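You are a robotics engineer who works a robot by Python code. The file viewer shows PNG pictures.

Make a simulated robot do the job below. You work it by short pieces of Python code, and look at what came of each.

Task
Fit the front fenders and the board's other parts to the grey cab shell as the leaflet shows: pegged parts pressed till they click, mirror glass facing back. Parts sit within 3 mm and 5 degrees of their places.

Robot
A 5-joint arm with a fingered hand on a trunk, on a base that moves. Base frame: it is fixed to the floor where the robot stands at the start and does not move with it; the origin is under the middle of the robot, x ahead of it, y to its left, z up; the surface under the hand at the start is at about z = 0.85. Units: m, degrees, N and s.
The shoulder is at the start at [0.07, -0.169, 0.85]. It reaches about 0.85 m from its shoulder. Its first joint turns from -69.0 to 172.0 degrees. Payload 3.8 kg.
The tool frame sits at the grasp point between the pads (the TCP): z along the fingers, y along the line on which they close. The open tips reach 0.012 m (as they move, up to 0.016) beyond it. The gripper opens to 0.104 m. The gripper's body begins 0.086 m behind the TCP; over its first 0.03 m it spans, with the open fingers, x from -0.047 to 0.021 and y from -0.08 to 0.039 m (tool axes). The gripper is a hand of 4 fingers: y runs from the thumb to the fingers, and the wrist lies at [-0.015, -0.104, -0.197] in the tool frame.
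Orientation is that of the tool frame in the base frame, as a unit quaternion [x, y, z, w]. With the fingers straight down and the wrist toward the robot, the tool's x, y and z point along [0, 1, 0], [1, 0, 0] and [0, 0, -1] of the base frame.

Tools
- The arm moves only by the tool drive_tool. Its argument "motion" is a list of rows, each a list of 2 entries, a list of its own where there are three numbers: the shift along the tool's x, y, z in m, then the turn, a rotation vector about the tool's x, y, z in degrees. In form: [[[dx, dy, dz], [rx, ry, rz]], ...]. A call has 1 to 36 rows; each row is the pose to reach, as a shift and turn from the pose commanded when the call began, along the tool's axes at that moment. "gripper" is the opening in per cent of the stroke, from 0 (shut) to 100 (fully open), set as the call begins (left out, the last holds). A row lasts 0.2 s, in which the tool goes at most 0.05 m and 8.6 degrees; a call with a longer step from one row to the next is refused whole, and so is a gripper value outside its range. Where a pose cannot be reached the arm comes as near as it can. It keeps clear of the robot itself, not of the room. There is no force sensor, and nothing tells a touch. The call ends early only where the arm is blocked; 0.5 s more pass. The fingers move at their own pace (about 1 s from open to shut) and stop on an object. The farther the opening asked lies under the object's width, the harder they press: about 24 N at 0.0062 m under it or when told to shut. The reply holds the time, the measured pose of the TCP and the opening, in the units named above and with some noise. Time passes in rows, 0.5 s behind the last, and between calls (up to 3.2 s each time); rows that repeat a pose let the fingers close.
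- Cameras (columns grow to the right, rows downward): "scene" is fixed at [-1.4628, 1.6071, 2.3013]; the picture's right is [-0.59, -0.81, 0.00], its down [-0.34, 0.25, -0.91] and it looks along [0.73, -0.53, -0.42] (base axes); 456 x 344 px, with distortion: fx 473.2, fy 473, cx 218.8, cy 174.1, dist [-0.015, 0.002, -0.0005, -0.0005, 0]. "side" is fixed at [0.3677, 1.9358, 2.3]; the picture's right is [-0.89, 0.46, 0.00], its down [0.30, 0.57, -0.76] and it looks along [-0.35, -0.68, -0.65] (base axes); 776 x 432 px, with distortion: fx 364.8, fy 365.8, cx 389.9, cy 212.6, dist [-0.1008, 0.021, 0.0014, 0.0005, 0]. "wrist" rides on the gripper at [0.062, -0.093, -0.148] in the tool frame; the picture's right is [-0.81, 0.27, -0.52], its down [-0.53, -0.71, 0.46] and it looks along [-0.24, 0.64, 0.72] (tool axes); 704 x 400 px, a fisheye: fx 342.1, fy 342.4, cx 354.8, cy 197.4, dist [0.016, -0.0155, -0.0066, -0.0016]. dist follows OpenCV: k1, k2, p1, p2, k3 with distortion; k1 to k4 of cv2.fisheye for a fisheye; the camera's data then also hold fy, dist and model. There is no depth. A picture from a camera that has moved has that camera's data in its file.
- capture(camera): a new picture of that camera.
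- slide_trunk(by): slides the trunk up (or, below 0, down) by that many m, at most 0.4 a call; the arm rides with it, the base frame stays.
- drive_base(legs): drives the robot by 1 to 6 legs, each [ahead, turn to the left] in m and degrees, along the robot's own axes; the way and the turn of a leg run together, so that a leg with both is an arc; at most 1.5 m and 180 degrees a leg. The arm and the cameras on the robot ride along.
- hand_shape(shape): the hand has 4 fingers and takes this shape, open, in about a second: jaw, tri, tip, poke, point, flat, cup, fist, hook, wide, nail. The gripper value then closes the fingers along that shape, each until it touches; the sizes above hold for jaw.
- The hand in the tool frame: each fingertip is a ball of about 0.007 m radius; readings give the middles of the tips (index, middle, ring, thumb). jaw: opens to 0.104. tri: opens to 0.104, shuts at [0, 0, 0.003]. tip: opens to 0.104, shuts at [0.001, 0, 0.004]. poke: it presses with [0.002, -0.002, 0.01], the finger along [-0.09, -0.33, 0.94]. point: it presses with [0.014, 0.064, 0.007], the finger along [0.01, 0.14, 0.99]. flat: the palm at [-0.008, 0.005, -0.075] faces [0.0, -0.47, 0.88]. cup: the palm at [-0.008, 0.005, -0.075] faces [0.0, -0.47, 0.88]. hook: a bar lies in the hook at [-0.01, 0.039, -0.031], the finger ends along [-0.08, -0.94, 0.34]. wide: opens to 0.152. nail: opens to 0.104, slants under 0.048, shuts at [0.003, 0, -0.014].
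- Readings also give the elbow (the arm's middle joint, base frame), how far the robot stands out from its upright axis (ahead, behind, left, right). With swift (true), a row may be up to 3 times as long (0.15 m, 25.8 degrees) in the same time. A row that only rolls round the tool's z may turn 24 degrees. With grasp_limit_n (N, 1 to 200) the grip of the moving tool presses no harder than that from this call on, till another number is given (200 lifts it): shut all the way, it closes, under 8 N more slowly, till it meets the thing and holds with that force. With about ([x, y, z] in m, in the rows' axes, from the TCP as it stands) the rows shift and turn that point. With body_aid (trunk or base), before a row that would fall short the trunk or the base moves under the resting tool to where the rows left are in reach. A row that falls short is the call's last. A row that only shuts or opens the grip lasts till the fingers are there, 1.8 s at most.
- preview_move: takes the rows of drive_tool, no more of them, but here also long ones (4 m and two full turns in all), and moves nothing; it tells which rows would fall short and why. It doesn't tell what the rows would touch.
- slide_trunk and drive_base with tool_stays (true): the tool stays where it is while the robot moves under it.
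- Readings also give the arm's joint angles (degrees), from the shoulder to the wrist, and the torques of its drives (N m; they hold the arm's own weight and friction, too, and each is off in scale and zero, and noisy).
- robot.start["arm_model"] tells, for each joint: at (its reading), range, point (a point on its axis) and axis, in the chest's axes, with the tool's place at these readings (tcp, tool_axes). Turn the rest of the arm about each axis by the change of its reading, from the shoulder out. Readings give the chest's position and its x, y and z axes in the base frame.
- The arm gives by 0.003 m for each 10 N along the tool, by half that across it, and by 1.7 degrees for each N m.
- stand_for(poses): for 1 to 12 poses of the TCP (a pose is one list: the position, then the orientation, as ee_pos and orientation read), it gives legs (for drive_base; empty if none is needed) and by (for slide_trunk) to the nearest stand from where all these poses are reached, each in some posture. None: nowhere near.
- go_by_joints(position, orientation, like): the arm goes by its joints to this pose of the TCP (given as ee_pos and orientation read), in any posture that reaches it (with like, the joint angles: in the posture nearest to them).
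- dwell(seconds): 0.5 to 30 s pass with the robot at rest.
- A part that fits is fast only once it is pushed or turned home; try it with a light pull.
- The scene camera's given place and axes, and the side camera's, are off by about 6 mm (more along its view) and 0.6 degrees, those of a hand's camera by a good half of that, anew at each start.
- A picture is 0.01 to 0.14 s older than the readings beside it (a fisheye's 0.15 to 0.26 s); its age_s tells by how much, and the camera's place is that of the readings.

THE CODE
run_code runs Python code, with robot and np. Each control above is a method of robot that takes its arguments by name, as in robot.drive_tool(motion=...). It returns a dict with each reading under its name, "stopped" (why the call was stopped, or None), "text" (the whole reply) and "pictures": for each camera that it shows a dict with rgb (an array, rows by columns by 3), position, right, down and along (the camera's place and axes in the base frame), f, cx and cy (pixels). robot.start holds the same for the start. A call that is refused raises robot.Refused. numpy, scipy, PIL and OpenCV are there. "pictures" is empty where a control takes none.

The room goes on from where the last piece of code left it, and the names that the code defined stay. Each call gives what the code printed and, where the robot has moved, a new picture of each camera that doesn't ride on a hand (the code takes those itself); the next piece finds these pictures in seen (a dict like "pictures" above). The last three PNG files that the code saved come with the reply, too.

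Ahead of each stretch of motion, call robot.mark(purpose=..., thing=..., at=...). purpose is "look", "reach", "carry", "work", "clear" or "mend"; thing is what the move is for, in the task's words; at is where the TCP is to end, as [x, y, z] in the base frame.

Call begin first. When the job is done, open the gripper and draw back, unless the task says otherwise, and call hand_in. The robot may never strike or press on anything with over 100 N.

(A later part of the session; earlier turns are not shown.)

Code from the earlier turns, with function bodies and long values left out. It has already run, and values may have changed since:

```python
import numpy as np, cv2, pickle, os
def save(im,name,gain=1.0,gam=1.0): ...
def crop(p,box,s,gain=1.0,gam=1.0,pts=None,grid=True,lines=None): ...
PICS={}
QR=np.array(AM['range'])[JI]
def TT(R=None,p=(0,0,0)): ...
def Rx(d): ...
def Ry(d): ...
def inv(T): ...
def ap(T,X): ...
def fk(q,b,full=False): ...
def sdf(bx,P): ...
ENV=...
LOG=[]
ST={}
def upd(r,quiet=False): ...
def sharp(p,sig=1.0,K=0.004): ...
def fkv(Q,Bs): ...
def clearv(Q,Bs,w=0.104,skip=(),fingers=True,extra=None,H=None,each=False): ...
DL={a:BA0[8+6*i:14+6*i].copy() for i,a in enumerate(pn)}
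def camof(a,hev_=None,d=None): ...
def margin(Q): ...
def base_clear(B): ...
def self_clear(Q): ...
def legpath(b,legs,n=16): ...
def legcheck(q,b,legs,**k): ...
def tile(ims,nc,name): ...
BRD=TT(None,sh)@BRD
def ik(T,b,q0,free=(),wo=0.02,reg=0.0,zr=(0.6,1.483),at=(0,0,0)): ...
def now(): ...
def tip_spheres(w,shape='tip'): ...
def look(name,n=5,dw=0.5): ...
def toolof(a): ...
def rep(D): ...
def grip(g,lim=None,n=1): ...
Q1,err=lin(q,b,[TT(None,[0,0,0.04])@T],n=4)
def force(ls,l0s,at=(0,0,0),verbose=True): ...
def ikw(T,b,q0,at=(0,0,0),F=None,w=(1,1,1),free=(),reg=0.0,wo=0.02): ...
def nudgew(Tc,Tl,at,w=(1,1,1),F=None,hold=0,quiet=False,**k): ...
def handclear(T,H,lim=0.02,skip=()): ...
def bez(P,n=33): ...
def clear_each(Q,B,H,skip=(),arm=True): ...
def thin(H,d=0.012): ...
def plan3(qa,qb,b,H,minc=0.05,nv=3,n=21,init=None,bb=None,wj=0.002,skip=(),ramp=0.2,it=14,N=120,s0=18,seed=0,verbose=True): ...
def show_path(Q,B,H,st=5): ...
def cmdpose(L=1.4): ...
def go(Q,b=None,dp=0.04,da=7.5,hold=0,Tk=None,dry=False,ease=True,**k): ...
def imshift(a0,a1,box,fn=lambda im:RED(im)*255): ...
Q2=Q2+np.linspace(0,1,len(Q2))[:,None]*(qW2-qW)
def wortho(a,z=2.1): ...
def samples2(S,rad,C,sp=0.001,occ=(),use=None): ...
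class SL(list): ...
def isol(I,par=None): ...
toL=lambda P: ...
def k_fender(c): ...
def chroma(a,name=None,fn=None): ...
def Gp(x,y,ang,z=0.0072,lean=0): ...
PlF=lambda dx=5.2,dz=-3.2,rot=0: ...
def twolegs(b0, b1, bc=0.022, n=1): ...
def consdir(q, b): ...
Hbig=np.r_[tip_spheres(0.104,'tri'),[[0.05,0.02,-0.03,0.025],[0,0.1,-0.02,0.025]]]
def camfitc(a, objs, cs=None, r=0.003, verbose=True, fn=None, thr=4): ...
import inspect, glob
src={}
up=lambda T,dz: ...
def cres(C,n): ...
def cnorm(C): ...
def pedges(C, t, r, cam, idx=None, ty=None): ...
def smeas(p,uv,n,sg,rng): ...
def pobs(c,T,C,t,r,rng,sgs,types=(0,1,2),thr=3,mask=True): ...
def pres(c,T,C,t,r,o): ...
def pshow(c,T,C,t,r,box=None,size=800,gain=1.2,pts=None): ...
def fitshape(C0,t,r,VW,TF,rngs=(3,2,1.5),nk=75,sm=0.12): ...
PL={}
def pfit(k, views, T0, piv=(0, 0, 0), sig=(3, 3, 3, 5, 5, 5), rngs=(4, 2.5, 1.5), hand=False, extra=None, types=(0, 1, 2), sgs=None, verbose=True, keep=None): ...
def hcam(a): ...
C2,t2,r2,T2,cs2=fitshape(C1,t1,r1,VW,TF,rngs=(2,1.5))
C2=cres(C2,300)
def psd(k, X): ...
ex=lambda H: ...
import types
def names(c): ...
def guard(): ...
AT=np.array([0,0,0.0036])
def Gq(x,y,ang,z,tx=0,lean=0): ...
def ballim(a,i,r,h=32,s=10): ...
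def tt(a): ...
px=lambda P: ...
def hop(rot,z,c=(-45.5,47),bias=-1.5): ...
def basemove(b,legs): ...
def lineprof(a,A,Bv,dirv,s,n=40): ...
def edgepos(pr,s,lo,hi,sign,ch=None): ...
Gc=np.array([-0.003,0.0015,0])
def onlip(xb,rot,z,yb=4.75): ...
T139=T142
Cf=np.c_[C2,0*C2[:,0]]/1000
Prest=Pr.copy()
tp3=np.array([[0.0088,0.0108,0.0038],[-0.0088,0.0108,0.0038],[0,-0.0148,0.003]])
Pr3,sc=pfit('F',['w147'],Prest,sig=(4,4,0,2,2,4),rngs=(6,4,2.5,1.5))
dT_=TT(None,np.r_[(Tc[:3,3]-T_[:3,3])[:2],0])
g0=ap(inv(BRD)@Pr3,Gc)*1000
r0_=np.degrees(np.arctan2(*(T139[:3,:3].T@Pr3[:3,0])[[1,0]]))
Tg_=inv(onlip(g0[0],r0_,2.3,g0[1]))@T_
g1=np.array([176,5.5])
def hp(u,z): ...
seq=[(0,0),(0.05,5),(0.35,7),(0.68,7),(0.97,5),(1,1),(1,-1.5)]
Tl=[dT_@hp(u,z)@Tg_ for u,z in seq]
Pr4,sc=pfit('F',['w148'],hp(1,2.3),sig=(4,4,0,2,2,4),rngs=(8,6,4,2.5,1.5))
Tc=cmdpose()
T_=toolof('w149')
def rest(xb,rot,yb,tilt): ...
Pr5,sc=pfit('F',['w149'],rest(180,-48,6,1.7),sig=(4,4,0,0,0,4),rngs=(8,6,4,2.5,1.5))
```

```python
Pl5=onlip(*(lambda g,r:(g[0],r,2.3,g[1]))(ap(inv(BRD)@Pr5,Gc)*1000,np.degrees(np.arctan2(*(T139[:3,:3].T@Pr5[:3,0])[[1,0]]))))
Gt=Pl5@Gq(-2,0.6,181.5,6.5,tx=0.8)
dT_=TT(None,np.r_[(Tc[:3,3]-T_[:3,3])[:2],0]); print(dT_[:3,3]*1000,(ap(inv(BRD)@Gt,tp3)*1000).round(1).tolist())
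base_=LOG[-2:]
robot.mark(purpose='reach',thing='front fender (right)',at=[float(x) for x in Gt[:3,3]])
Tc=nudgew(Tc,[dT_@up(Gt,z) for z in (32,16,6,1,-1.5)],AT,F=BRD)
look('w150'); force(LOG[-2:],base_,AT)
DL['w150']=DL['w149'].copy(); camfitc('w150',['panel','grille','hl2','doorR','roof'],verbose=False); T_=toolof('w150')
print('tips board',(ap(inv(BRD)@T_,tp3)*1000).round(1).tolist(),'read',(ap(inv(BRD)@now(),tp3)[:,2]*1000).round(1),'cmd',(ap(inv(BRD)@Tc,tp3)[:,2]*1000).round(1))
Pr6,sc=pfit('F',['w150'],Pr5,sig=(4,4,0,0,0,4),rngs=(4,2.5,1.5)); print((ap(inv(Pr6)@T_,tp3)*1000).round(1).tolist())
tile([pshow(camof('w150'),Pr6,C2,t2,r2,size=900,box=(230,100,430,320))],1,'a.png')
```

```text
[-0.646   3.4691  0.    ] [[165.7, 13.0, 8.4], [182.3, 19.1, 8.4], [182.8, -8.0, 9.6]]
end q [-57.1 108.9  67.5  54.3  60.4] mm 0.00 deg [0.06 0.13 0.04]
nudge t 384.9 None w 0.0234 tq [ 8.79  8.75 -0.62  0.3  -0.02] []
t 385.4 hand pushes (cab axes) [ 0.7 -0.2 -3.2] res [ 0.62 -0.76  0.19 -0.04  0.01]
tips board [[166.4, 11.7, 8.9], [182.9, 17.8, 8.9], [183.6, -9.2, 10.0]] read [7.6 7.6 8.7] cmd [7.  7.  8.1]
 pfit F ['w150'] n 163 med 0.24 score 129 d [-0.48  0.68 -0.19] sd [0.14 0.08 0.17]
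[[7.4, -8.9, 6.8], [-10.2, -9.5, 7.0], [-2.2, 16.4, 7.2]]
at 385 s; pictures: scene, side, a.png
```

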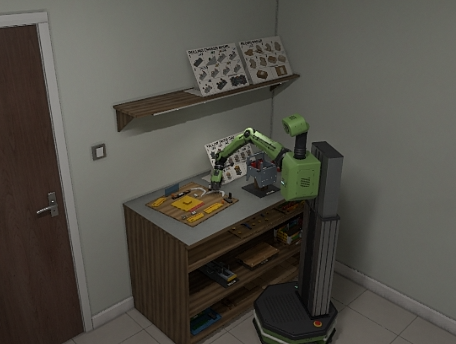

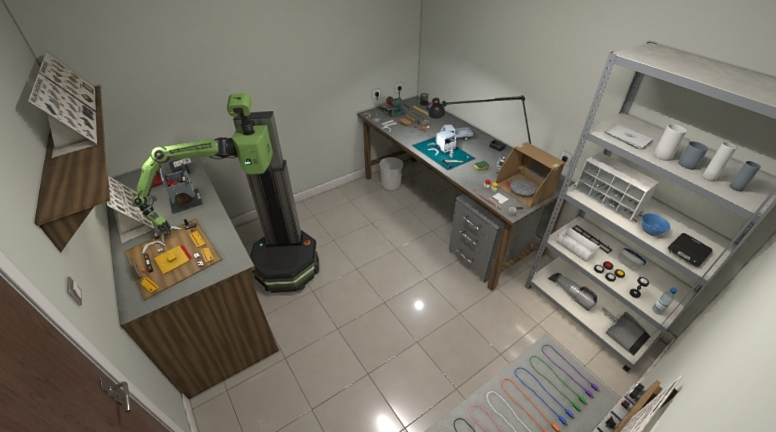

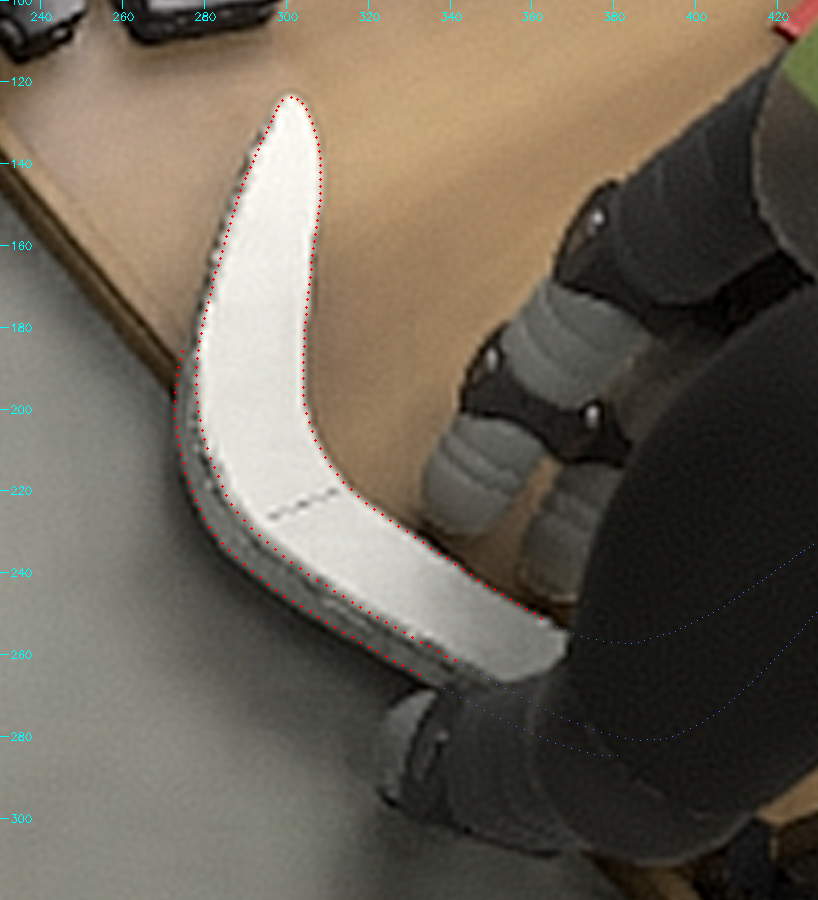

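```python
grip(0,5)
look('w151'); print([r['gripper_width'] for r in LOG[-2:]],PICS['w151']['tips'][[0,1,3]]*1000); force(LOG[-2:],base_,AT)
print(imshift('w150','w151',(230,60,400,115)),imshift('w150','w151',(285,120,315,160)),imshift('w150','w151',(275,205,320,240)))
robot.mark(purpose='carry',thing='front fender (right)',at=[float(x) for x in PlF()[:3,3]])
Tc=nudgew(Tc,[up(Tc,4),up(Tc,10)],AT,F=BRD)
look('w152'); r0=ST['r']
look('w153',dw=1.5)
for r in (r0,ST['r']): print(r['t'],r['gripper_width'],np.array(r['fingertips'])[[0,1,3]].tolist())
for a,b2 in (('w151','w152'),('w152','w153')): print(imshift(a,b2,(230,60,400,115)),imshift(a,b2,(285,120,315,160)),imshift(a,b2,(285,212,320,240)))
tile([crop(sharp(camof(a)),(250,100,400,300),4.4,1.3,0.85) for a in ('w151','w152','w153')],3,'a.png')
```

```text
grip t 386.5 w 0.0108 tips [0.0096, 0.013, 0.0046] [-0.0002, -0.0126, 0.0035] None
[0.0108, 0.0102] [[  9.6  13.    4.6]
 [ -8.6  11.7   3.9]
 [ -0.2 -12.6   3.5]]
t 387.0 hand pushes (cab axes) [-0.2  0.1 -4.3] res [ 0.32 -0.39  0.09 -0.01  0.  ]
(array([-0.3, -0.1]), 1.0) (array([ 0.1, -1.1]), 1.0) (array([ 0.2, -3.6]), 0.99)
end q [-56.6 109.   66.   57.6  61.1] mm 0.00 deg [0.63 1.48 0.49]
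nudge t 387.9 None w 0.0102 tq [ 8.85  9.23 -0.58  0.59  0.08] []
388.4 0.0102 [[0.0096, 0.013, 0.0046], [-0.0086, 0.0117, 0.0039], [-0.0002, -0.0126, 0.0035]]
389.9 0.0102 [[0.0096, 0.013, 0.0046], [-0.0086, 0.0117, 0.0039], [-0.0002, -0.0126, 0.0035]]
(array([-3. ,  6.4]), 0.89) (array([-1.1,  2. ]), 1.0) (array([-0.7, -0.5]), 0.98)
(array([-0., -0.]), 1.0) (array([-0., -0.]), 1.0) (array([-0.7, -0.8]), 0.99)
at 390 s; pictures: scene, side, a.png
```

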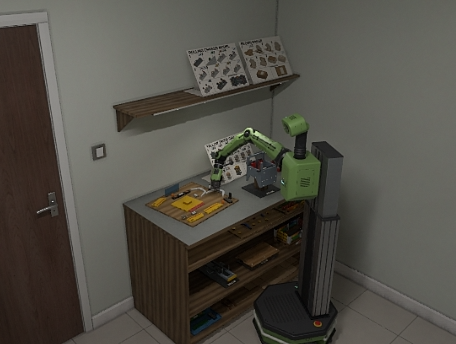

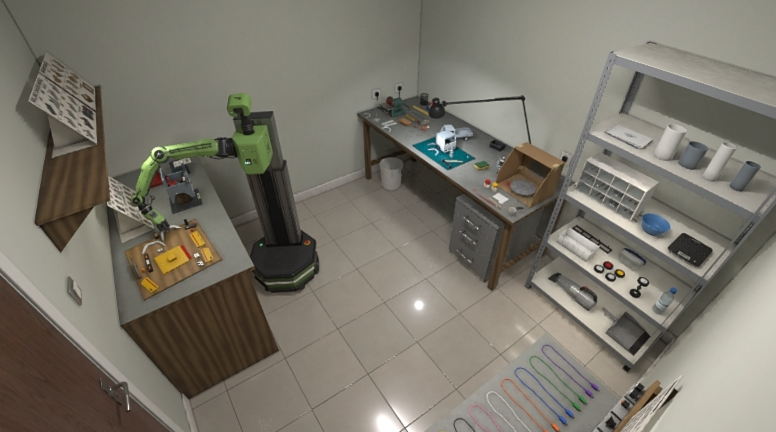

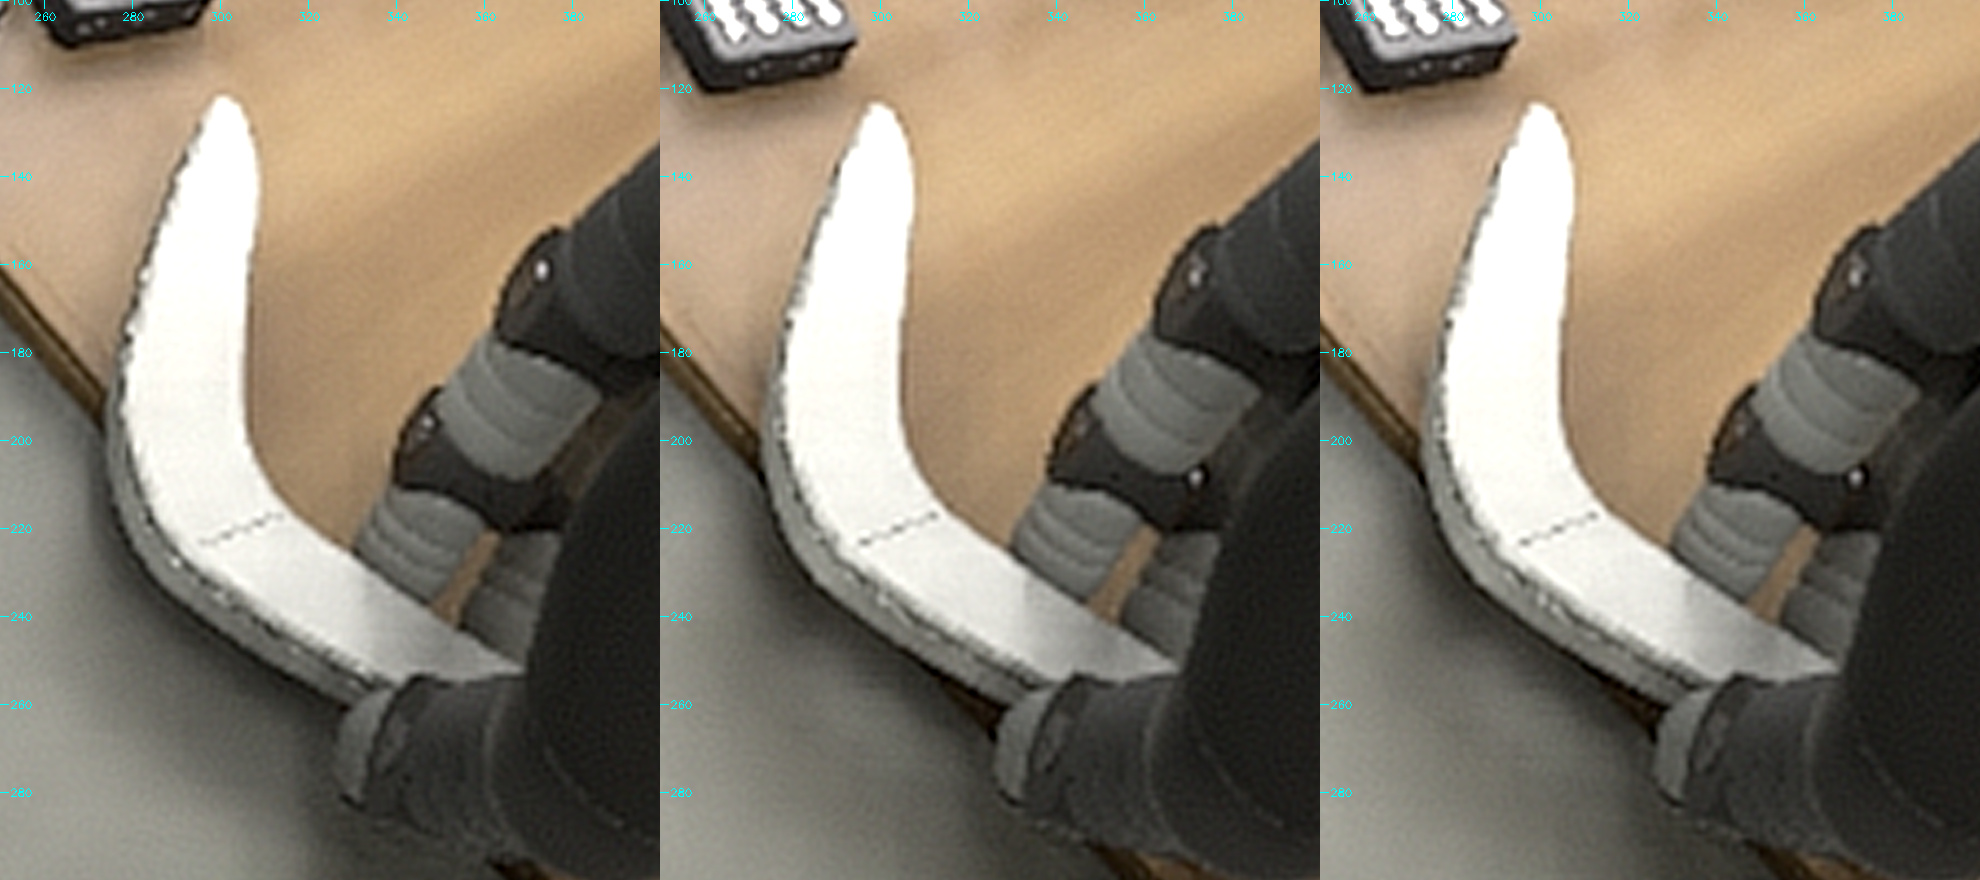

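```python
guard()
DL['w151']=DL['w150'].copy(); camfitc('w151',['panel','grille','hl2','doorR','roof'],verbose=False)
P151,_=pfit('F',['w151'],Pr6,sig=(4,4,0,1,1,4),rngs=(5,4,2.5,1.5)); H151=inv(toolof('w151'))@P151
Ha,_=pfit('F',['w151'],H151,hand=True,sig=(3,3,3,5,5,4),rngs=(2.5,1.5),piv=(0,0,0.006))
Hb,_=pfit('F',['w153'],Ha,hand=True,sig=(3,3,3,5,5,4),rngs=(4,2.5,1.5),piv=(0,0,0.006))
HF,_=pfit('F',['w153'],H151,hand=True,sig=(1,1,0.3,2,2,2),rngs=(4,2.5,1.5),piv=(0,0,0.006))
for H_ in (H151,Ha,Hb,HF): print((ap(inv(H_),PICS['w153']['tips'][[0,1,3]])*1000).round(1).tolist())
for n in ('hand_spheres','tip_spheres','part_spheres','clearv','clear_each','legcheck','show_path','consdir'): print(src[n][1])
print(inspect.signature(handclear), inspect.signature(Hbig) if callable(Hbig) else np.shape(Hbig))
```

```text
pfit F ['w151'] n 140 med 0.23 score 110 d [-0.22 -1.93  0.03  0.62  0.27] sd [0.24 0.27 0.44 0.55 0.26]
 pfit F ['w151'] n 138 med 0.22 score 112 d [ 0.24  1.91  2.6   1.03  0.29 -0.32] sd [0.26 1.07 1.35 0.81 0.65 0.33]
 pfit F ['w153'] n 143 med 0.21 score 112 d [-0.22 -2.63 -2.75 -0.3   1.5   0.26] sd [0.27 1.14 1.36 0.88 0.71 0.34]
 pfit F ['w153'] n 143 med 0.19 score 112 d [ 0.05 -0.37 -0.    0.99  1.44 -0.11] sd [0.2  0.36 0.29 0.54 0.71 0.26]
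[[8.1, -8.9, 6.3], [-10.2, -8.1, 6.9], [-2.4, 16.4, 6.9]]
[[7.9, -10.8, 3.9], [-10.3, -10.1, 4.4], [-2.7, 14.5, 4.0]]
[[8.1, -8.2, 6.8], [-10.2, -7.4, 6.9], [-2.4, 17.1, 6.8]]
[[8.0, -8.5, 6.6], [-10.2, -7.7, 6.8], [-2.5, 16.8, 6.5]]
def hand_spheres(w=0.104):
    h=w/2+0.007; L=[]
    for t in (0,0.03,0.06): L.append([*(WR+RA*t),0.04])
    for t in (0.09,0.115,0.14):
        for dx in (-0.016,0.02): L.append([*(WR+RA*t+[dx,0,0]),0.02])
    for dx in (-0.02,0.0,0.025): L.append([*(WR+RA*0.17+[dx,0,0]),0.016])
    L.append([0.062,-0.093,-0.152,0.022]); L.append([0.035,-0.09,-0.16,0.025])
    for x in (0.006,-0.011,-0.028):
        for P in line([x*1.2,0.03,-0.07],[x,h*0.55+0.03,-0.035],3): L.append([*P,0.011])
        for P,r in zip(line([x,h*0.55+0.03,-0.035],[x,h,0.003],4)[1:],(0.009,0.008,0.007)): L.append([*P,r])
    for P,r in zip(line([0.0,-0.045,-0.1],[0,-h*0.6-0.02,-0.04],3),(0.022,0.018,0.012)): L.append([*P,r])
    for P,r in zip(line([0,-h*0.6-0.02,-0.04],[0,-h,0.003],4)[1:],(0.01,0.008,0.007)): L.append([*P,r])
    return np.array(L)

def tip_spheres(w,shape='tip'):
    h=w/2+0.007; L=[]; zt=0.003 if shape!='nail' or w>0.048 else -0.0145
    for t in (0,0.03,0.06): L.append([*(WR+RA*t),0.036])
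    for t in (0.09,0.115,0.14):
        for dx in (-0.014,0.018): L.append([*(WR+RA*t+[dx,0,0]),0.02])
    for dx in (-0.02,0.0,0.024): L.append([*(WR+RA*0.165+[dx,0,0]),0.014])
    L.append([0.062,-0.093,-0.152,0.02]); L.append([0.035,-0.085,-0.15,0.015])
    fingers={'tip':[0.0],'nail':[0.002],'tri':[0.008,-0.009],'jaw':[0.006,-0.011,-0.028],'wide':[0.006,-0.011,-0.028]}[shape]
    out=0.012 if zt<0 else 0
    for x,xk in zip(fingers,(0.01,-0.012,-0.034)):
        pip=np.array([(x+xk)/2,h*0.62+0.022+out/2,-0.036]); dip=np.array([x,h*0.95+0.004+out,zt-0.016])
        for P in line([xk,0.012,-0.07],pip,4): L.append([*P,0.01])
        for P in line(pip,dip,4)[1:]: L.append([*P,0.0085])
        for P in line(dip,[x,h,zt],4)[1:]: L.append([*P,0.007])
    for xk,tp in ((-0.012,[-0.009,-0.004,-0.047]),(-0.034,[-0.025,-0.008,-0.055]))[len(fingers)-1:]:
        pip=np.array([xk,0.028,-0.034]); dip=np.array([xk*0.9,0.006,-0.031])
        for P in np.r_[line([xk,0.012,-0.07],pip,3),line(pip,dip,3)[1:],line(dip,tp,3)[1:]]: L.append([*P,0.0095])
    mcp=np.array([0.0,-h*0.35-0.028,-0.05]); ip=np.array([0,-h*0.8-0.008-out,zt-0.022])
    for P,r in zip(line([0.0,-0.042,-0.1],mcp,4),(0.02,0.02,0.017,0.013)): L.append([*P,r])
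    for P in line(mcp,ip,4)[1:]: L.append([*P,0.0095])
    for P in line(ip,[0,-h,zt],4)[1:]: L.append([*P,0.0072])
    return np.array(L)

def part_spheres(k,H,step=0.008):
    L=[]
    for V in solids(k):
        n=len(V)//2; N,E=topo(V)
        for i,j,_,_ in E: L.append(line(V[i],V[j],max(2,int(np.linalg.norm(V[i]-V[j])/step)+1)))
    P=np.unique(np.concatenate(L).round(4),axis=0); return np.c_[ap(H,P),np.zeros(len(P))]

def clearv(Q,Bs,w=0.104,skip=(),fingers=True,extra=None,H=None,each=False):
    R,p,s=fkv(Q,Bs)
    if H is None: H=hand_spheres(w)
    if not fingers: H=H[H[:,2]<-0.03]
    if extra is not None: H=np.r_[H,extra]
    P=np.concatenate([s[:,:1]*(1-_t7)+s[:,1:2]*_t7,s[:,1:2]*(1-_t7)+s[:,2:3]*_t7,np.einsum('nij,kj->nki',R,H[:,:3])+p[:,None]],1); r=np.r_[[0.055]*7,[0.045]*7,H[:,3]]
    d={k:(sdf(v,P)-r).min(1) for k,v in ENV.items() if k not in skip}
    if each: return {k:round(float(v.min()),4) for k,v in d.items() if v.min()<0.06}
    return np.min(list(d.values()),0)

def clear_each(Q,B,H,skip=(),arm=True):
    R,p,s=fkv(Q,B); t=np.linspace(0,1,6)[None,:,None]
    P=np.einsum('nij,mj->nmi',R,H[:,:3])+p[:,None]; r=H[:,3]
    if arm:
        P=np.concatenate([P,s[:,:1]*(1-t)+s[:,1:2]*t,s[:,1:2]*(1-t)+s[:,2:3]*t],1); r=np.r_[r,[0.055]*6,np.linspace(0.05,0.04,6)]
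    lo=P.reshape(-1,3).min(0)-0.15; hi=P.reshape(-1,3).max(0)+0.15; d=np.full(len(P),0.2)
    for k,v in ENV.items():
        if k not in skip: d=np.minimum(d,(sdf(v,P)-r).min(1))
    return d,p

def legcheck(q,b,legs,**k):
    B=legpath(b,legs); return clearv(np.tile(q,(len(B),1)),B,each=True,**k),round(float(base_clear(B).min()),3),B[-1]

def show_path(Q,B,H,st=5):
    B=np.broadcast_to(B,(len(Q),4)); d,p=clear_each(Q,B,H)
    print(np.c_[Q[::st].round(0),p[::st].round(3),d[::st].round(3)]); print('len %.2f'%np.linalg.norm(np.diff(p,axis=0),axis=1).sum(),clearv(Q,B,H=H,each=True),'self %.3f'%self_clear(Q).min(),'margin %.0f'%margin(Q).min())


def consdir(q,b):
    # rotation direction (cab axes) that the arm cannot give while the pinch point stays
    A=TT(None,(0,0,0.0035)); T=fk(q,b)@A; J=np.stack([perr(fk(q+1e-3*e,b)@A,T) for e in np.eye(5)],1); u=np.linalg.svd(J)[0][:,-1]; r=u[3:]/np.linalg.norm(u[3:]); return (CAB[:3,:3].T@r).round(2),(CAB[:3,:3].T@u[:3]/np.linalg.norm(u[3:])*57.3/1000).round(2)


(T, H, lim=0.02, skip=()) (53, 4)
at 390 s; pictures: none, as the robot has not moved
```

```python
for k in ('p_F10','p_F11','p_F12'): ENV.pop(k,None)
HF=H151@TT(None,[0,0,0.006])@TT(Rx(0.9)@Ry(0.7),[0,-0.0002,0])@TT(None,[0,0,-0.006])
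def plate_spheres(k,H,n=40):
    C,t,r,_=PL[k]; P=cres(C,n); X=np.r_[np.c_[P,np.zeros(n)],np.c_[P,np.full(n,t)][::2]]/1000; return np.c_[ap(H,X),np.zeros(len(X))]
HsF=np.r_[tip_spheres(0.0102,'tri'),plate_spheres('F',HF)]
Pp=PlF()@TT(None,[0,0,0.003]); Tp=Pp@inv(HF)
b_now=ST['b'].copy()
for hd in (4,7,10,13,16,19):
    b_=b_now.copy(); b_[2]=hd; b_[3]=1.05
    q,b2,d,a=ik(Tp,b_,[-27,122,92,68,-110],free=[3],at=AT)
    print(hd,q.round(0),b2.round(3),round(d,2),round(a,2),margin(q).round(0),consdir(q,b2),base_clear(b2[None]).round(3),clearv(q[None],b2,H=HsF,each=True,skip=[k for k in ENV if k.startswith('c_side')]))
```

```text
4 [ -23.  134.  101.   51. -104.] [ 0.218 -0.168  4.     1.04 ] 0.59 15.2 [13.] (array([-0.71, -0.31, -0.63]), array([-0.28, -0.14, -0.  ])) [0.062] {'bench': 0.0543, 'c_floor': -0.0012, 'c_front': 0.0083, 'c_rear': 0.0182, 'c_post': 0.0469, 'c_plate': 0.0469, 'c_rpR': 0.053, 'c_fpR': 0.0581, 'c_brkR': 0.0414, 'seatA': 0.0265, 'seatAb': 0.0342, 'dash': 0.02}
7 [ -24.  128.   95.   60. -107.] [ 0.218 -0.168  7.     1.037] 0.24 6.92 [19.] (array([-0.67, -0.32, -0.67]), array([-0.27, -0.1 , -0.  ])) [0.062] {'bench': 0.0574, 'c_floor': 0.0008, 'c_front': 0.005, 'c_rear': 0.0158, 'c_post': 0.0463, 'c_plate': 0.05, 'c_rpR': 0.0537, 'c_brkR': 0.0502, 'seatA': 0.0274, 'seatAb': 0.0314, 'dash': 0.0208}
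10 [ -29.  123.   91.   66. -112.] [ 0.218 -0.168 10.     1.068] 0.0 0.0 [24.] (array([-0.69, -0.3 , -0.66]), array([-0.26, -0.07,  0.03])) [0.062] {'c_floor': 0.003, 'c_front': 0.0032, 'c_rear': 0.0154, 'c_post': 0.0451, 'c_plate': 0.0529, 'c_rpR': 0.0544, 'c_brkR': 0.0577, 'seatA': 0.0271, 'seatAb': 0.0287, 'dash': 0.0225}
13 [ -41.  117.   90.   58. -121.] [ 0.218 -0.168 13.     1.167] 0.0 0.0 [25.] (array([-0.78, -0.23, -0.59]), array([-0.24, -0.05,  0.1 ])) [0.062] {'c_floor': 0.003, 'c_front': 0.0032, 'c_rear': 0.0154, 'c_post': 0.0451, 'c_plate': 0.0529, 'c_rpR': 0.0544, 'c_brkR': 0.0577, 'seatA': 0.0271, 'seatAb': 0.0287, 'dash': 0.0225}
16 [ -46.  112.   88.   56. -126.] [ 0.218 -0.168 16.     1.214] 0.0 0.0 [20.] (array([-0.81, -0.2 , -0.56]), array([-0.23, -0.04,  0.14])) [0.061] {'c_floor': 0.003, 'c_front': 0.0032, 'c_rear': 0.0154, 'c_post': 0.0451, 'c_plate': 0.0529, 'c_rpR': 0.0544, 'c_brkR': 0.0577, 'seatA': 0.0271, 'seatAb': 0.0287, 'dash': 0.0225}
19 [ -50.  108.   86.   55. -130.] [ 0.218 -0.168 19.     1.248] 0.0 0.0 [16.] (array([-0.82, -0.19, -0.54]), array([-0.21, -0.03,  0.16])) [0.057] {'c_floor': 0.003, 'c_front': 0.0032, 'c_rear': 0.0154, 'c_post': 0.0451, 'c_plate': 0.0529, 'c_rpR': 0.0544, 'c_brkR': 0.0577, 'seatA': 0.0271, 'seatAb': 0.0287, 'dash': 0.0225}
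at 390 s; pictures: none, as the robot has not moved
```

```python
open('lib20.py','w').write('''
def via(qa,ba,qb,legs,H,minc=0.04,n=1500,it=6,seed=0,verbose=True,dz=0.0):
    # arm pose in which the base drives its legs: short ways before and after, clear all along
    rng=np.random.default_rng(seed); B=legpath(ba,legs); B=B[np.linspace(0,len(B)-1,min(len(B),14)).astype(int)]; bb=B[-1].copy(); H2=thin(H); t=np.linspace(0,1,7)[1:-1]
    if dz: B=np.r_[B,[bb+[0,0,0,dz*u] for u in (0.33,0.66,1)]]; bb=B[-1]
    pa=fk(qa,ba)[:3,3]; pb=fk(qb,bb)[:3,3]; mu=(np.array(qa)+qb)/2; Cv=np.diag((np.abs(np.array(qa)-qb)/3+20)**2); best=None
    for i in range(it):
        X=np.clip(rng.multivariate_normal(mu,Cv,n),QR[:,0]+8,QR[:,1]-8); X=X[self_clear(X)>0.035]; m=len(X)
        d=clear_each(np.repeat(X,len(B),0),np.tile(B,(m,1)),H2)[0].reshape(m,-1).min(1); c=15*np.maximum(minc-d,0)
        for q_,b_ in ((qa,ba),(qb,bb)):
            Q=(np.array(q_)[None,None]*(1-t)[None,:,None]+X[:,None]*t[None,:,None]).reshape(-1,5); dd,p=clear_each(Q,np.tile(b_,(len(Q),1)),H2); p=np.concatenate([np.tile(fk(q_,b_)[:3,3],(m,1,1)),p.reshape(m,-1,3),fkv(X,b_)[1][:,None]],1)
            c=c+np.linalg.norm(np.diff(p,axis=1),axis=2).sum(1)+0.002*np.linalg.norm(X-q_,axis=1)+1.5*np.maximum(0.02-dd.reshape(m,-1),0).sum(1)
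        o=np.argsort(c)[:max(12,m//15)]; mu=X[o].mean(0); Cv=np.cov(X[o].T)*1.5+np.eye(5)*2
        if best is None or c[o[0]]<best[0]: best=(c[o[0]],X[o[0]].copy(),d[o[0]])
        n=500
    if verbose: print('via cost %.2f'%best[0],best[1].round(0),'clear %.3f'%best[2],'tcp',fk(best[1],ba)[:3,3].round(3),fk(best[1],bb)[:3,3].round(3))
    return best[1],bb
''')
exec(open('lib20.py').read())
bP=b_now.copy(); q,bP,d,a=ik(Tp,np.r_[b_now[:2],16,b_now[3]],[-46,112,88,56,-126],free=[2],at=AT); print(q,bP,d,a); qP=q
Th=PlF()@TT(None,[0,0.004,0.045])@inv(HF); qh=ikw(Th,bP,qP,at=AT)[0]; print(qh,rep(inv(Th)@fk(qh,bP)))
Tc=cmdpose(); q0=ik(Tc,b_now,ST['q'],at=AT)[0]
legs=[[0,float(bP[2]-b_now[2])]]
qm,bb_=via(q0,b_now,qh,legs,HsF,minc=0.045)
Q1=plan3(q0,qm,b_now,HsF,minc=0.045,ramp=0.25); show_path(Q1,b_now,HsF)
Q2=plan3(qm,qh,bP,HsF,minc=0.04); show_path(Q2,bP,HsF)
print(legcheck(qm,b_now,legs,H=HsF))
```

```text
[ -46.3863  111.5749   88.2938   55.9827 -126.367 ] [ 0.2177 -0.1678 16.2519  1.2173] 5.087681048627601e-13 3.133775568493353e-14
[ -48.064   109.9958   79.5453   65.2375 -128.7607] (array([0.04, 0.06, 0.  ]), array([ 0.97, -0.63,  0.23]))
Traceback (most recent call last):
  File "code357", line 24, in <module>
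    qm,bb_=via(q0,b_now,qh,legs,HsF,minc=0.045)
           ~~~^^^^^^^^^^^^^^^^^^^^^^^^^^^^^^^^^
TypeError: 'tuple' object is not callable
at 390 s; pictures: scene, side
```

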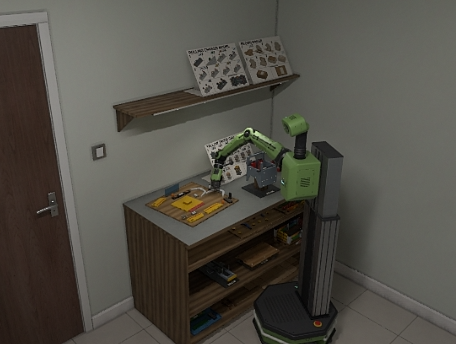

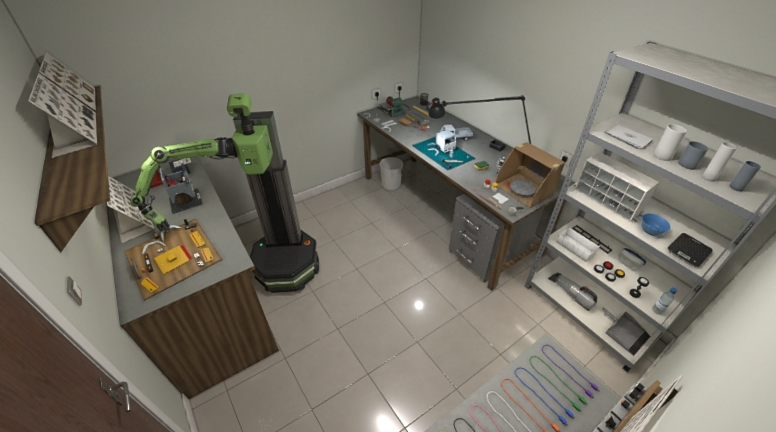

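```python
bad=[n for n in src if not callable(globals().get(n))]; print(bad)
for n in bad: exec(src[n][1])
import traceback
try:
    qm,bb_=via(q0,b_now,qh,legs,HsF,minc=0.045)
except Exception: traceback.print_exc()
```

```text
['box']
via cost 0.77 [-42. 117.  68.  63.  -4.] clear 0.045 tcp [0.873 0.127 1.018] [ 0.858 -0.494  1.018]
at 390 s; pictures: none, as the robot has not moved
```

```python
FUNS={n:f for n,f in globals().items() if isinstance(f,types.FunctionType) and f.__globals__ is globals() and len(n)>1 and n not in ('ex','hp','hop','rest','px','tt','gl','names','f')}
_g0=guard
def guard():
    _g0()
    for n,f in FUNS.items():
        if not callable(globals().get(n)): globals()[n]=f; print('RESTORED',n)
Q1=plan3(q0,qm,b_now,HsF,minc=0.045,ramp=0.25); show_path(Q1,b_now,HsF)
Q2=plan3(qm,qh,bP,HsF,minc=0.04); show_path(Q2,bP,HsF)
print(legcheck(qm,b_now,legs,H=HsF))
for Q,b_ in ((Q1,b_now),(Q2,bP)):
    print([np.round((fk(q,b_)@HF)[2,:3],2).tolist() for q in Q[::8]])
```

```text
plan cost 0.36 len 0.20 (direct 0.19) minclear 0.004 mid 0.043 margin 9 self 0.170
[[-57.    109.     66.     58.     61.      0.854  -0.004   0.878   0.004]
 [-51.    111.     69.     60.     54.      0.841   0.032   0.912   0.036]
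 [-48.    112.     70.     62.     45.      0.838   0.056   0.937   0.05 ]
 [-46.    114.     70.     63.     37.      0.842   0.072   0.956   0.066]
 [-45.    115.     69.     64.     28.      0.85    0.085   0.97    0.071]
 [-44.    116.     68.     64.     20.      0.857   0.097   0.984   0.075]
 [-43.    117.     68.     64.     12.      0.864   0.107   0.996   0.081]
 [-43.    117.     68.     64.      5.      0.87    0.118   1.007   0.087]
 [-42.    117.     68.     63.     -4.      0.873   0.127   1.018   0.082]]
len 0.20 {'bench': 0.0149, 'leaf': 0.0557, 'board': 0.0083, 'c_rpL': 0.0596, 'p_grille': 0.022, 'p_hl2': 0.0407, 'p_F21': 0.0135, 'p_F22': 0.0041, 'p_bc1': 0.042, 'p_m1': 0.0315, 'p_m2': 0.0085} self 0.170 margin 9
plan cost 0.41 len 0.15 (direct 0.15) minclear 0.043 mid 0.049 margin 18 self 0.170
[[ -42.     117.      68.      63.      -4.       0.858   -0.494    1.018    0.072]
 [ -42.     115.      69.      65.     -21.       0.847   -0.486    1.011    0.054]
 [ -43.     113.      70.      67.     -38.       0.833   -0.477    1.005    0.05 ]
 [ -43.     111.      71.      69.     -54.       0.818   -0.467    1.       0.049]
 [ -44.     110.      72.      69.     -70.       0.803   -0.456    0.997    0.049]
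 [ -46.     110.      73.      69.     -86.       0.788   -0.445    0.993    0.05 ]
 [ -47.     110.      75.      69.    -101.       0.773   -0.433    0.989    0.05 ]
 [ -48.     110.      77.      67.    -115.       0.758   -0.421    0.984    0.049]
 [ -48.     110.      80.      65.    -129.       0.743   -0.407    0.98     0.043]]
len 0.15 {'bench': 0.0569, 'c_floor': 0.0433, 'c_front': 0.0446, 'c_rear': 0.0461, 'c_sideR': 0.0445, 'c_rpR': 0.0535} self 0.170 margin 18
({'leaf': 0.051, 'c_floor': 0.0476, 'c_rear': 0.0511, 'c_sideR': 0.0519, 'c_rpR': 0.0511, 'p_m2': 0.0536}, 0.034, array([ 0.2177, -0.1678, 16.2519,  1.2173]))
[[0.01, 0.03, 1.0], [-0.17, -0.06, 0.98], [-0.37, -0.02, 0.93], [-0.52, 0.08, 0.85], [-0.62, 0.2, 0.75], [-0.69, 0.34, 0.64]]
[[-0.69, 0.34, 0.64], [-0.74, 0.5, 0.46], [-0.69, 0.68, 0.26], [-0.52, 0.85, 0.1], [-0.28, 0.96, 0.01], [-0.0, 1.0, -0.02]]
at 390 s; pictures: none, as the robot has not moved
```

```python
qu=ikw(up(Tc,55),b_now,q0,at=AT,w=(1,1,0.3))[0]
Q1=bez(np.array([q0,qu,Q1[22],qm]),41); show_path(Q1,b_now,HsF,st=8)
robot.mark(purpose='carry',thing='front fender (right)',at=[float(x) for x in Tp[:3,3]])
Tc=go(Q1,b_now,Tk=Tc)
look('w154',dw=0.5)
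print(ST['r']['gripper_width'],imshift('w153','w154',(285,120,315,160)),imshift('w153','w154',(285,212,320,240)))
tile([pshow(hcam('w154'),HF,C2,t2,r2,size=880,box=(250,100,400,300)),crop(sharp(camof('w154')),(0,0,704,400),1.6,1.2,0.85)],2,'a.png')
```

```text
[[-57.    109.     66.     58.     61.      0.854  -0.004   0.878   0.004]
 [-55.    111.     63.     65.     56.      0.855   0.007   0.907   0.016]
 [-52.    113.     63.     68.     45.      0.858   0.032   0.933   0.028]
 [-48.    115.     65.     67.     30.      0.861   0.066   0.96    0.051]
 [-44.    116.     67.     65.     14.      0.866   0.1     0.988   0.072]
 [-42.    117.     68.     63.     -4.      0.873   0.127   1.018   0.082]]
len 0.20 {'bench': 0.0149, 'leaf': 0.0547, 'board': 0.0083, 'c_rpL': 0.0596, 'p_grille': 0.0244, 'p_hl2': 0.0473, 'p_F21': 0.0135, 'p_F22': 0.0041, 'p_bc1': 0.0593, 'p_m1': 0.0297, 'p_m2': 0.0085} self 0.170 margin 9
rows 12 t 392.8 None q [-41.6 117.3  68.1  62.6  -3.8] w 0.012 tq [ 9.82 11.97 -1.31  0.48  0.07] err [-1.68 -0.53  0.06] []
0.012 (array([ 2.7, -4.8]), 0.96) (array([-0.4, -4. ]), 0.78)
at 393 s; pictures: scene, side
```

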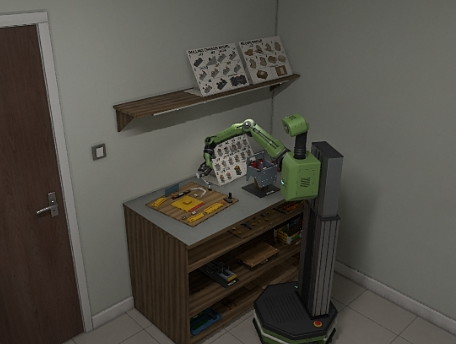

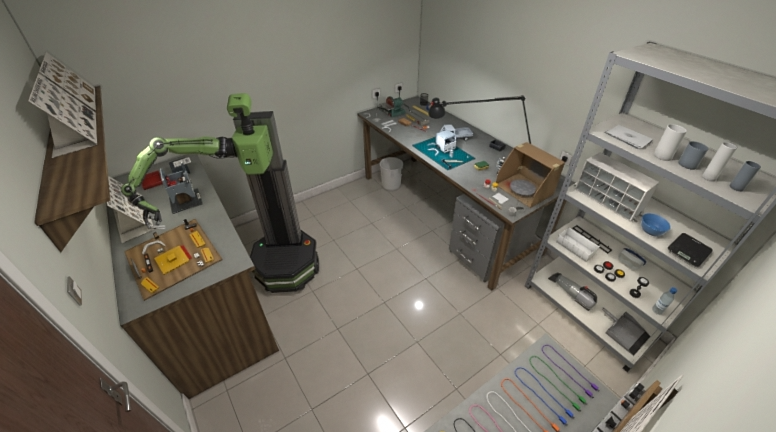

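View /workdir/runs/start0/a.png

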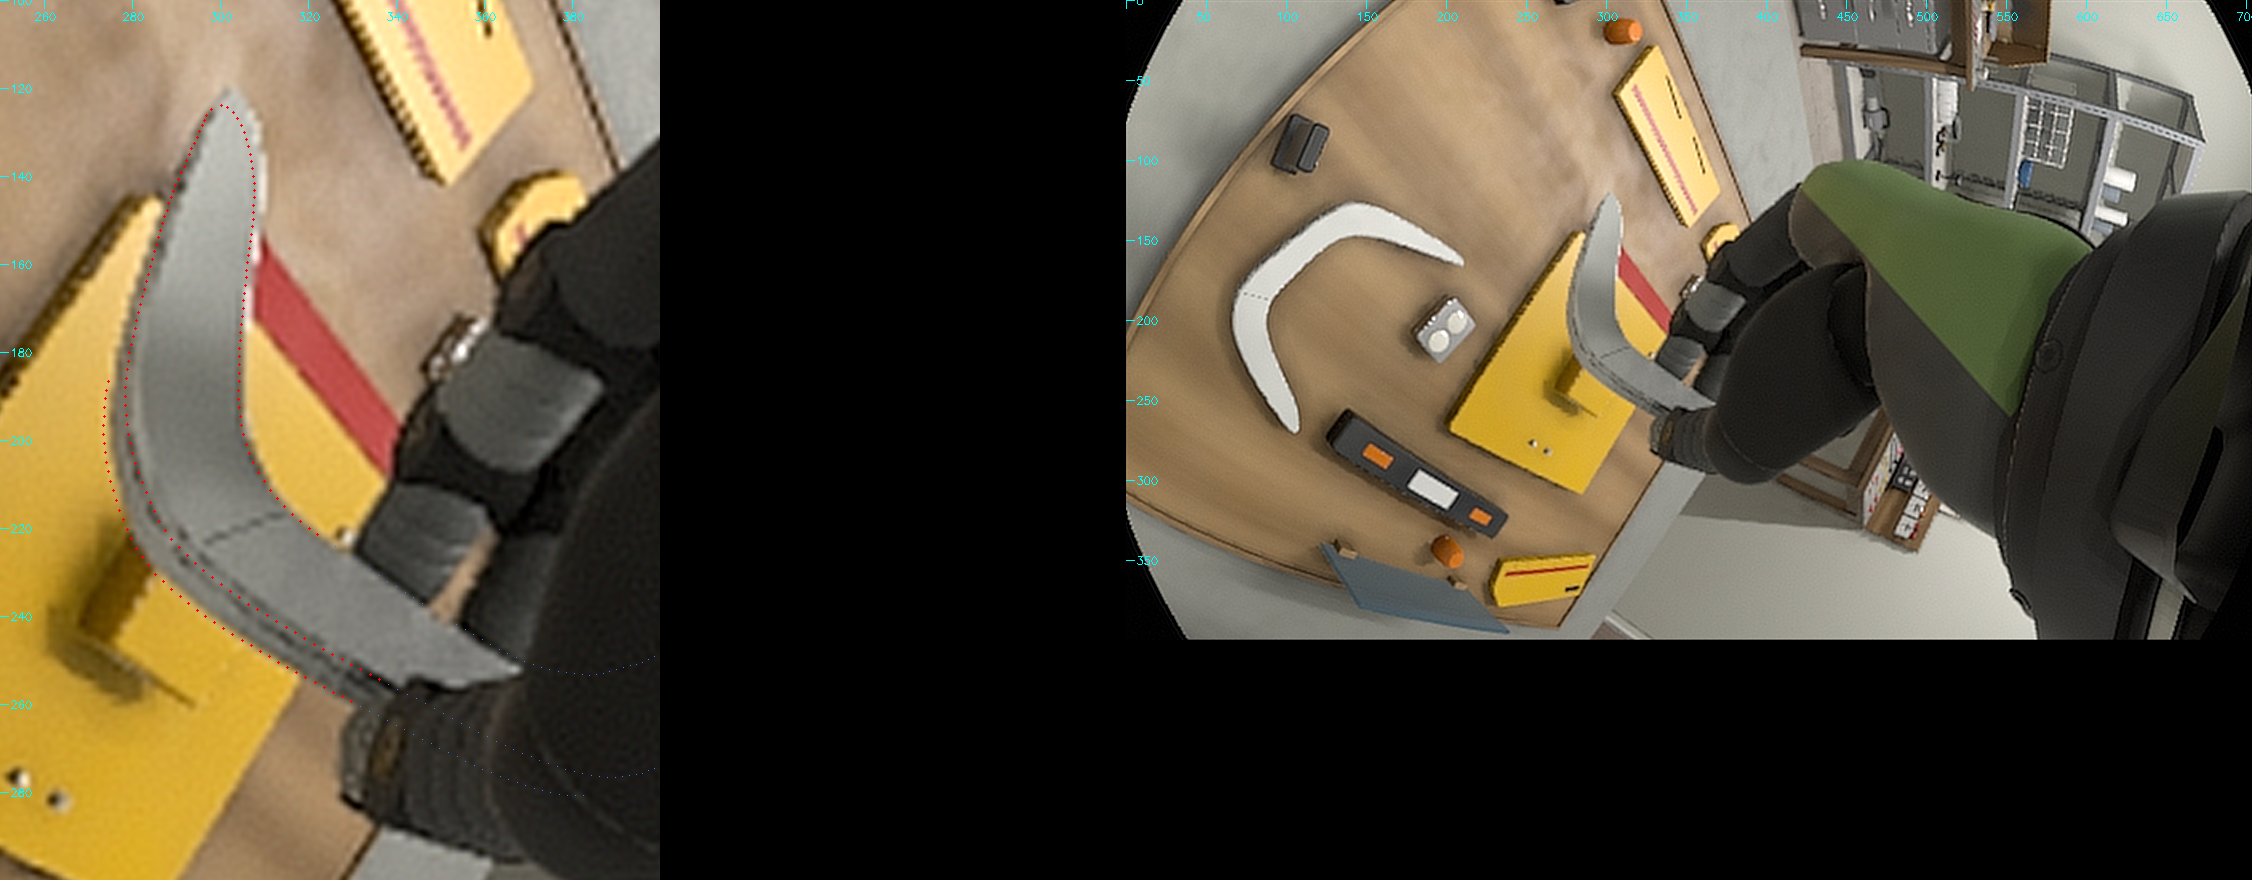

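```python
look('w155',dw=1.0)
print(ST['r']['gripper_width'],imshift('w154','w155',(293,116,315,140)),imshift('w154','w155',(285,212,320,235)),imshift('w154','w155',(180,170,240,230)))
tile([crop(sharp(camof(a)),(260,105,380,290),5,1.5,0.85) for a in ('w153','w154','w155')],3,'a.png')
```

```text
0.012 (array([-0., -0.]), 1.0) (array([0.2, 0.2]), 1.0) (array([0.1, 0.2]), 0.99)
at 394 s; pictures: scene, side, a.png
```

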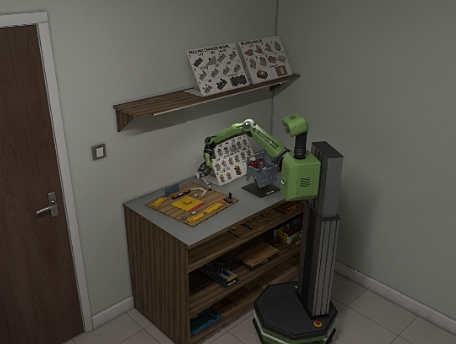

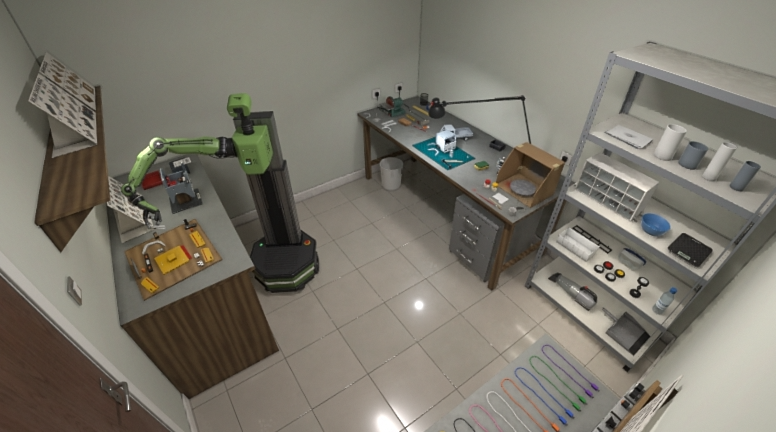

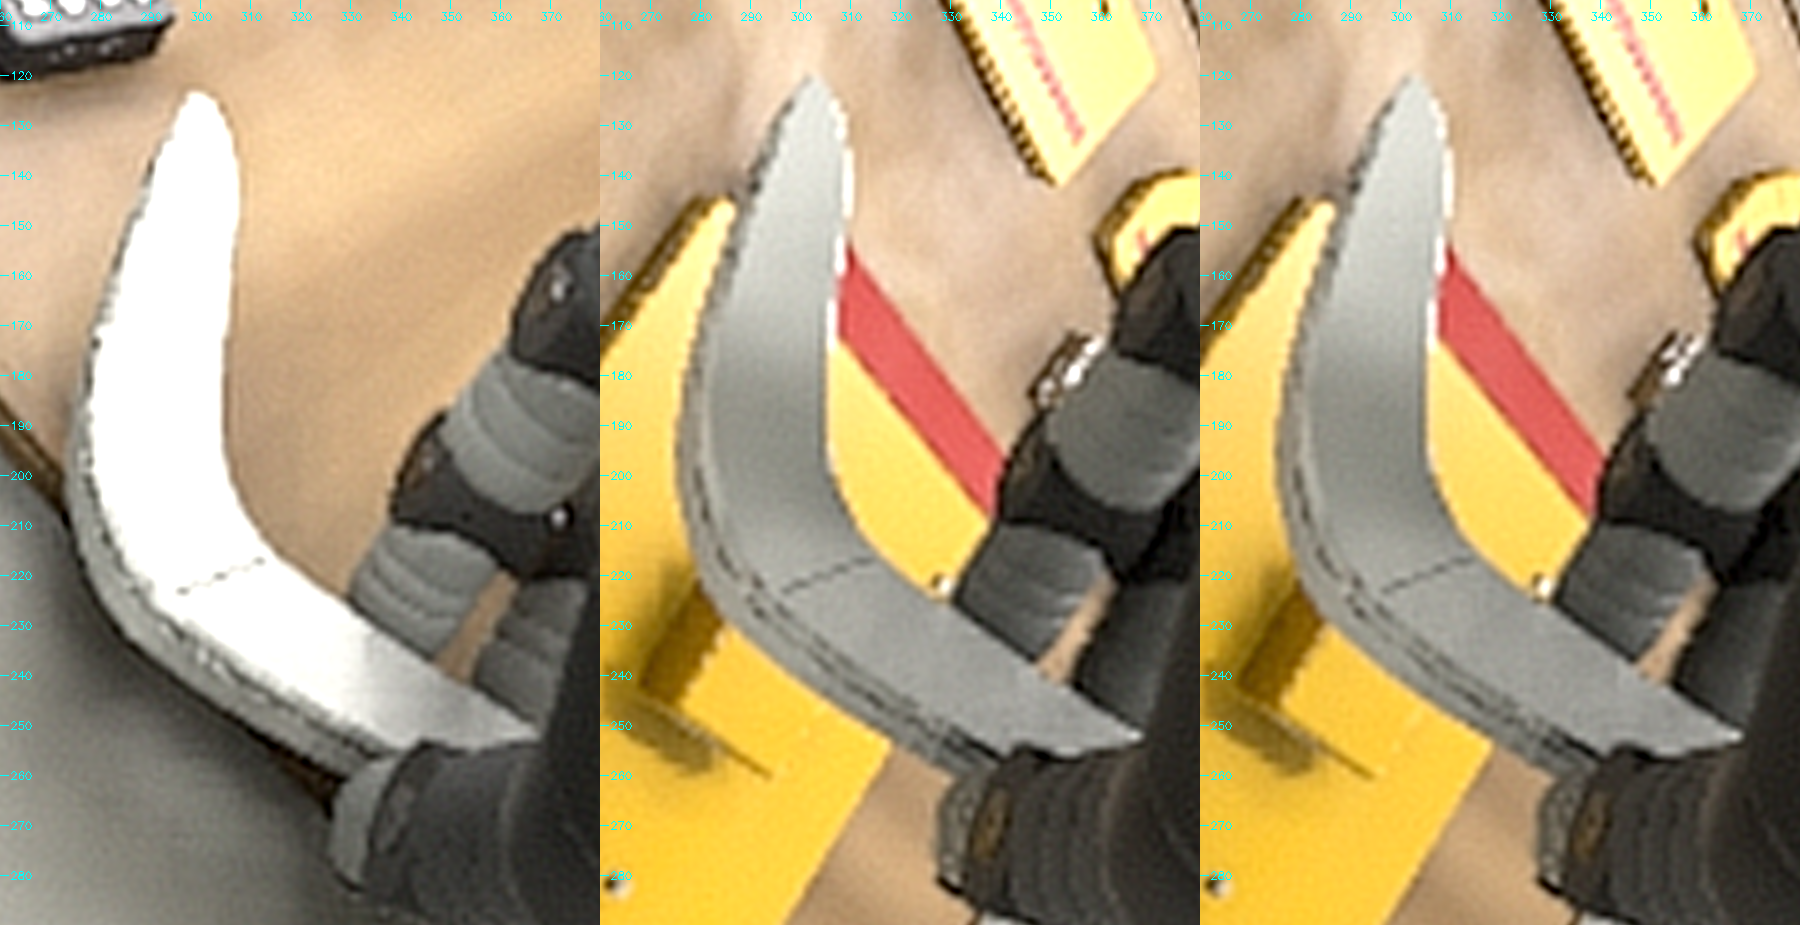

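```python
r=upd(robot.drive_base(legs=legs)); look('w156',dw=0)
print(imshift('w155','w156',(285,212,320,235)))
Tc=cmdpose(); b_=ST['b'].copy(); q0=ik(Tc,b_,ST['q'],at=AT)[0]
qh2=ikw(Th,b_,qh,at=AT)[0]; Q2b=Q2+np.linspace(0,1,len(Q2))[:,None]*(qh2-qh)
print(b_,clearv(Q2b,b_,H=HsF,each=True))
Tc=go(Q2b,b_,Tk=Tc)
look('w157')
print(ST['r']['gripper_width'])
tile([pshow(hcam('w157'),HF,C2,t2,r2,size=800,box=(250,100,400,300))],1,'b.png'); save(crop(sharp(camof('w157')),(0,0,704,400),2.8,1.3,0.85),'a.png')
```

```text
t 397.0 stop None tcp [0.8645, -0.4829, 1.0164] q [-41.7 117.4  68.1  62.7  -3.7] b [ 0.2177 -0.1678 17.2299  1.2173] w 0.0083 tq [10.16 11.79 -1.17  0.41  0.07]
(array([ 0.7, -6.4]), 0.69)
[ 0.2177 -0.1678 17.2299  1.2173] {'bench': 0.0563, 'c_floor': 0.0411, 'c_front': 0.0442, 'c_rear': 0.0432, 'c_sideR': 0.0426, 'c_rpR': 0.0457}
rows 17 t 400.9 None q [ -48.4  108.7   78.3   67.2 -129.3] w 0.0103 tq [ 8.19  9.96 -0.55  0.77  0.01] err [-0.88  0.75  1.  ] []
0.0103
at 401 s; pictures: scene, side, b.png, a.png
```

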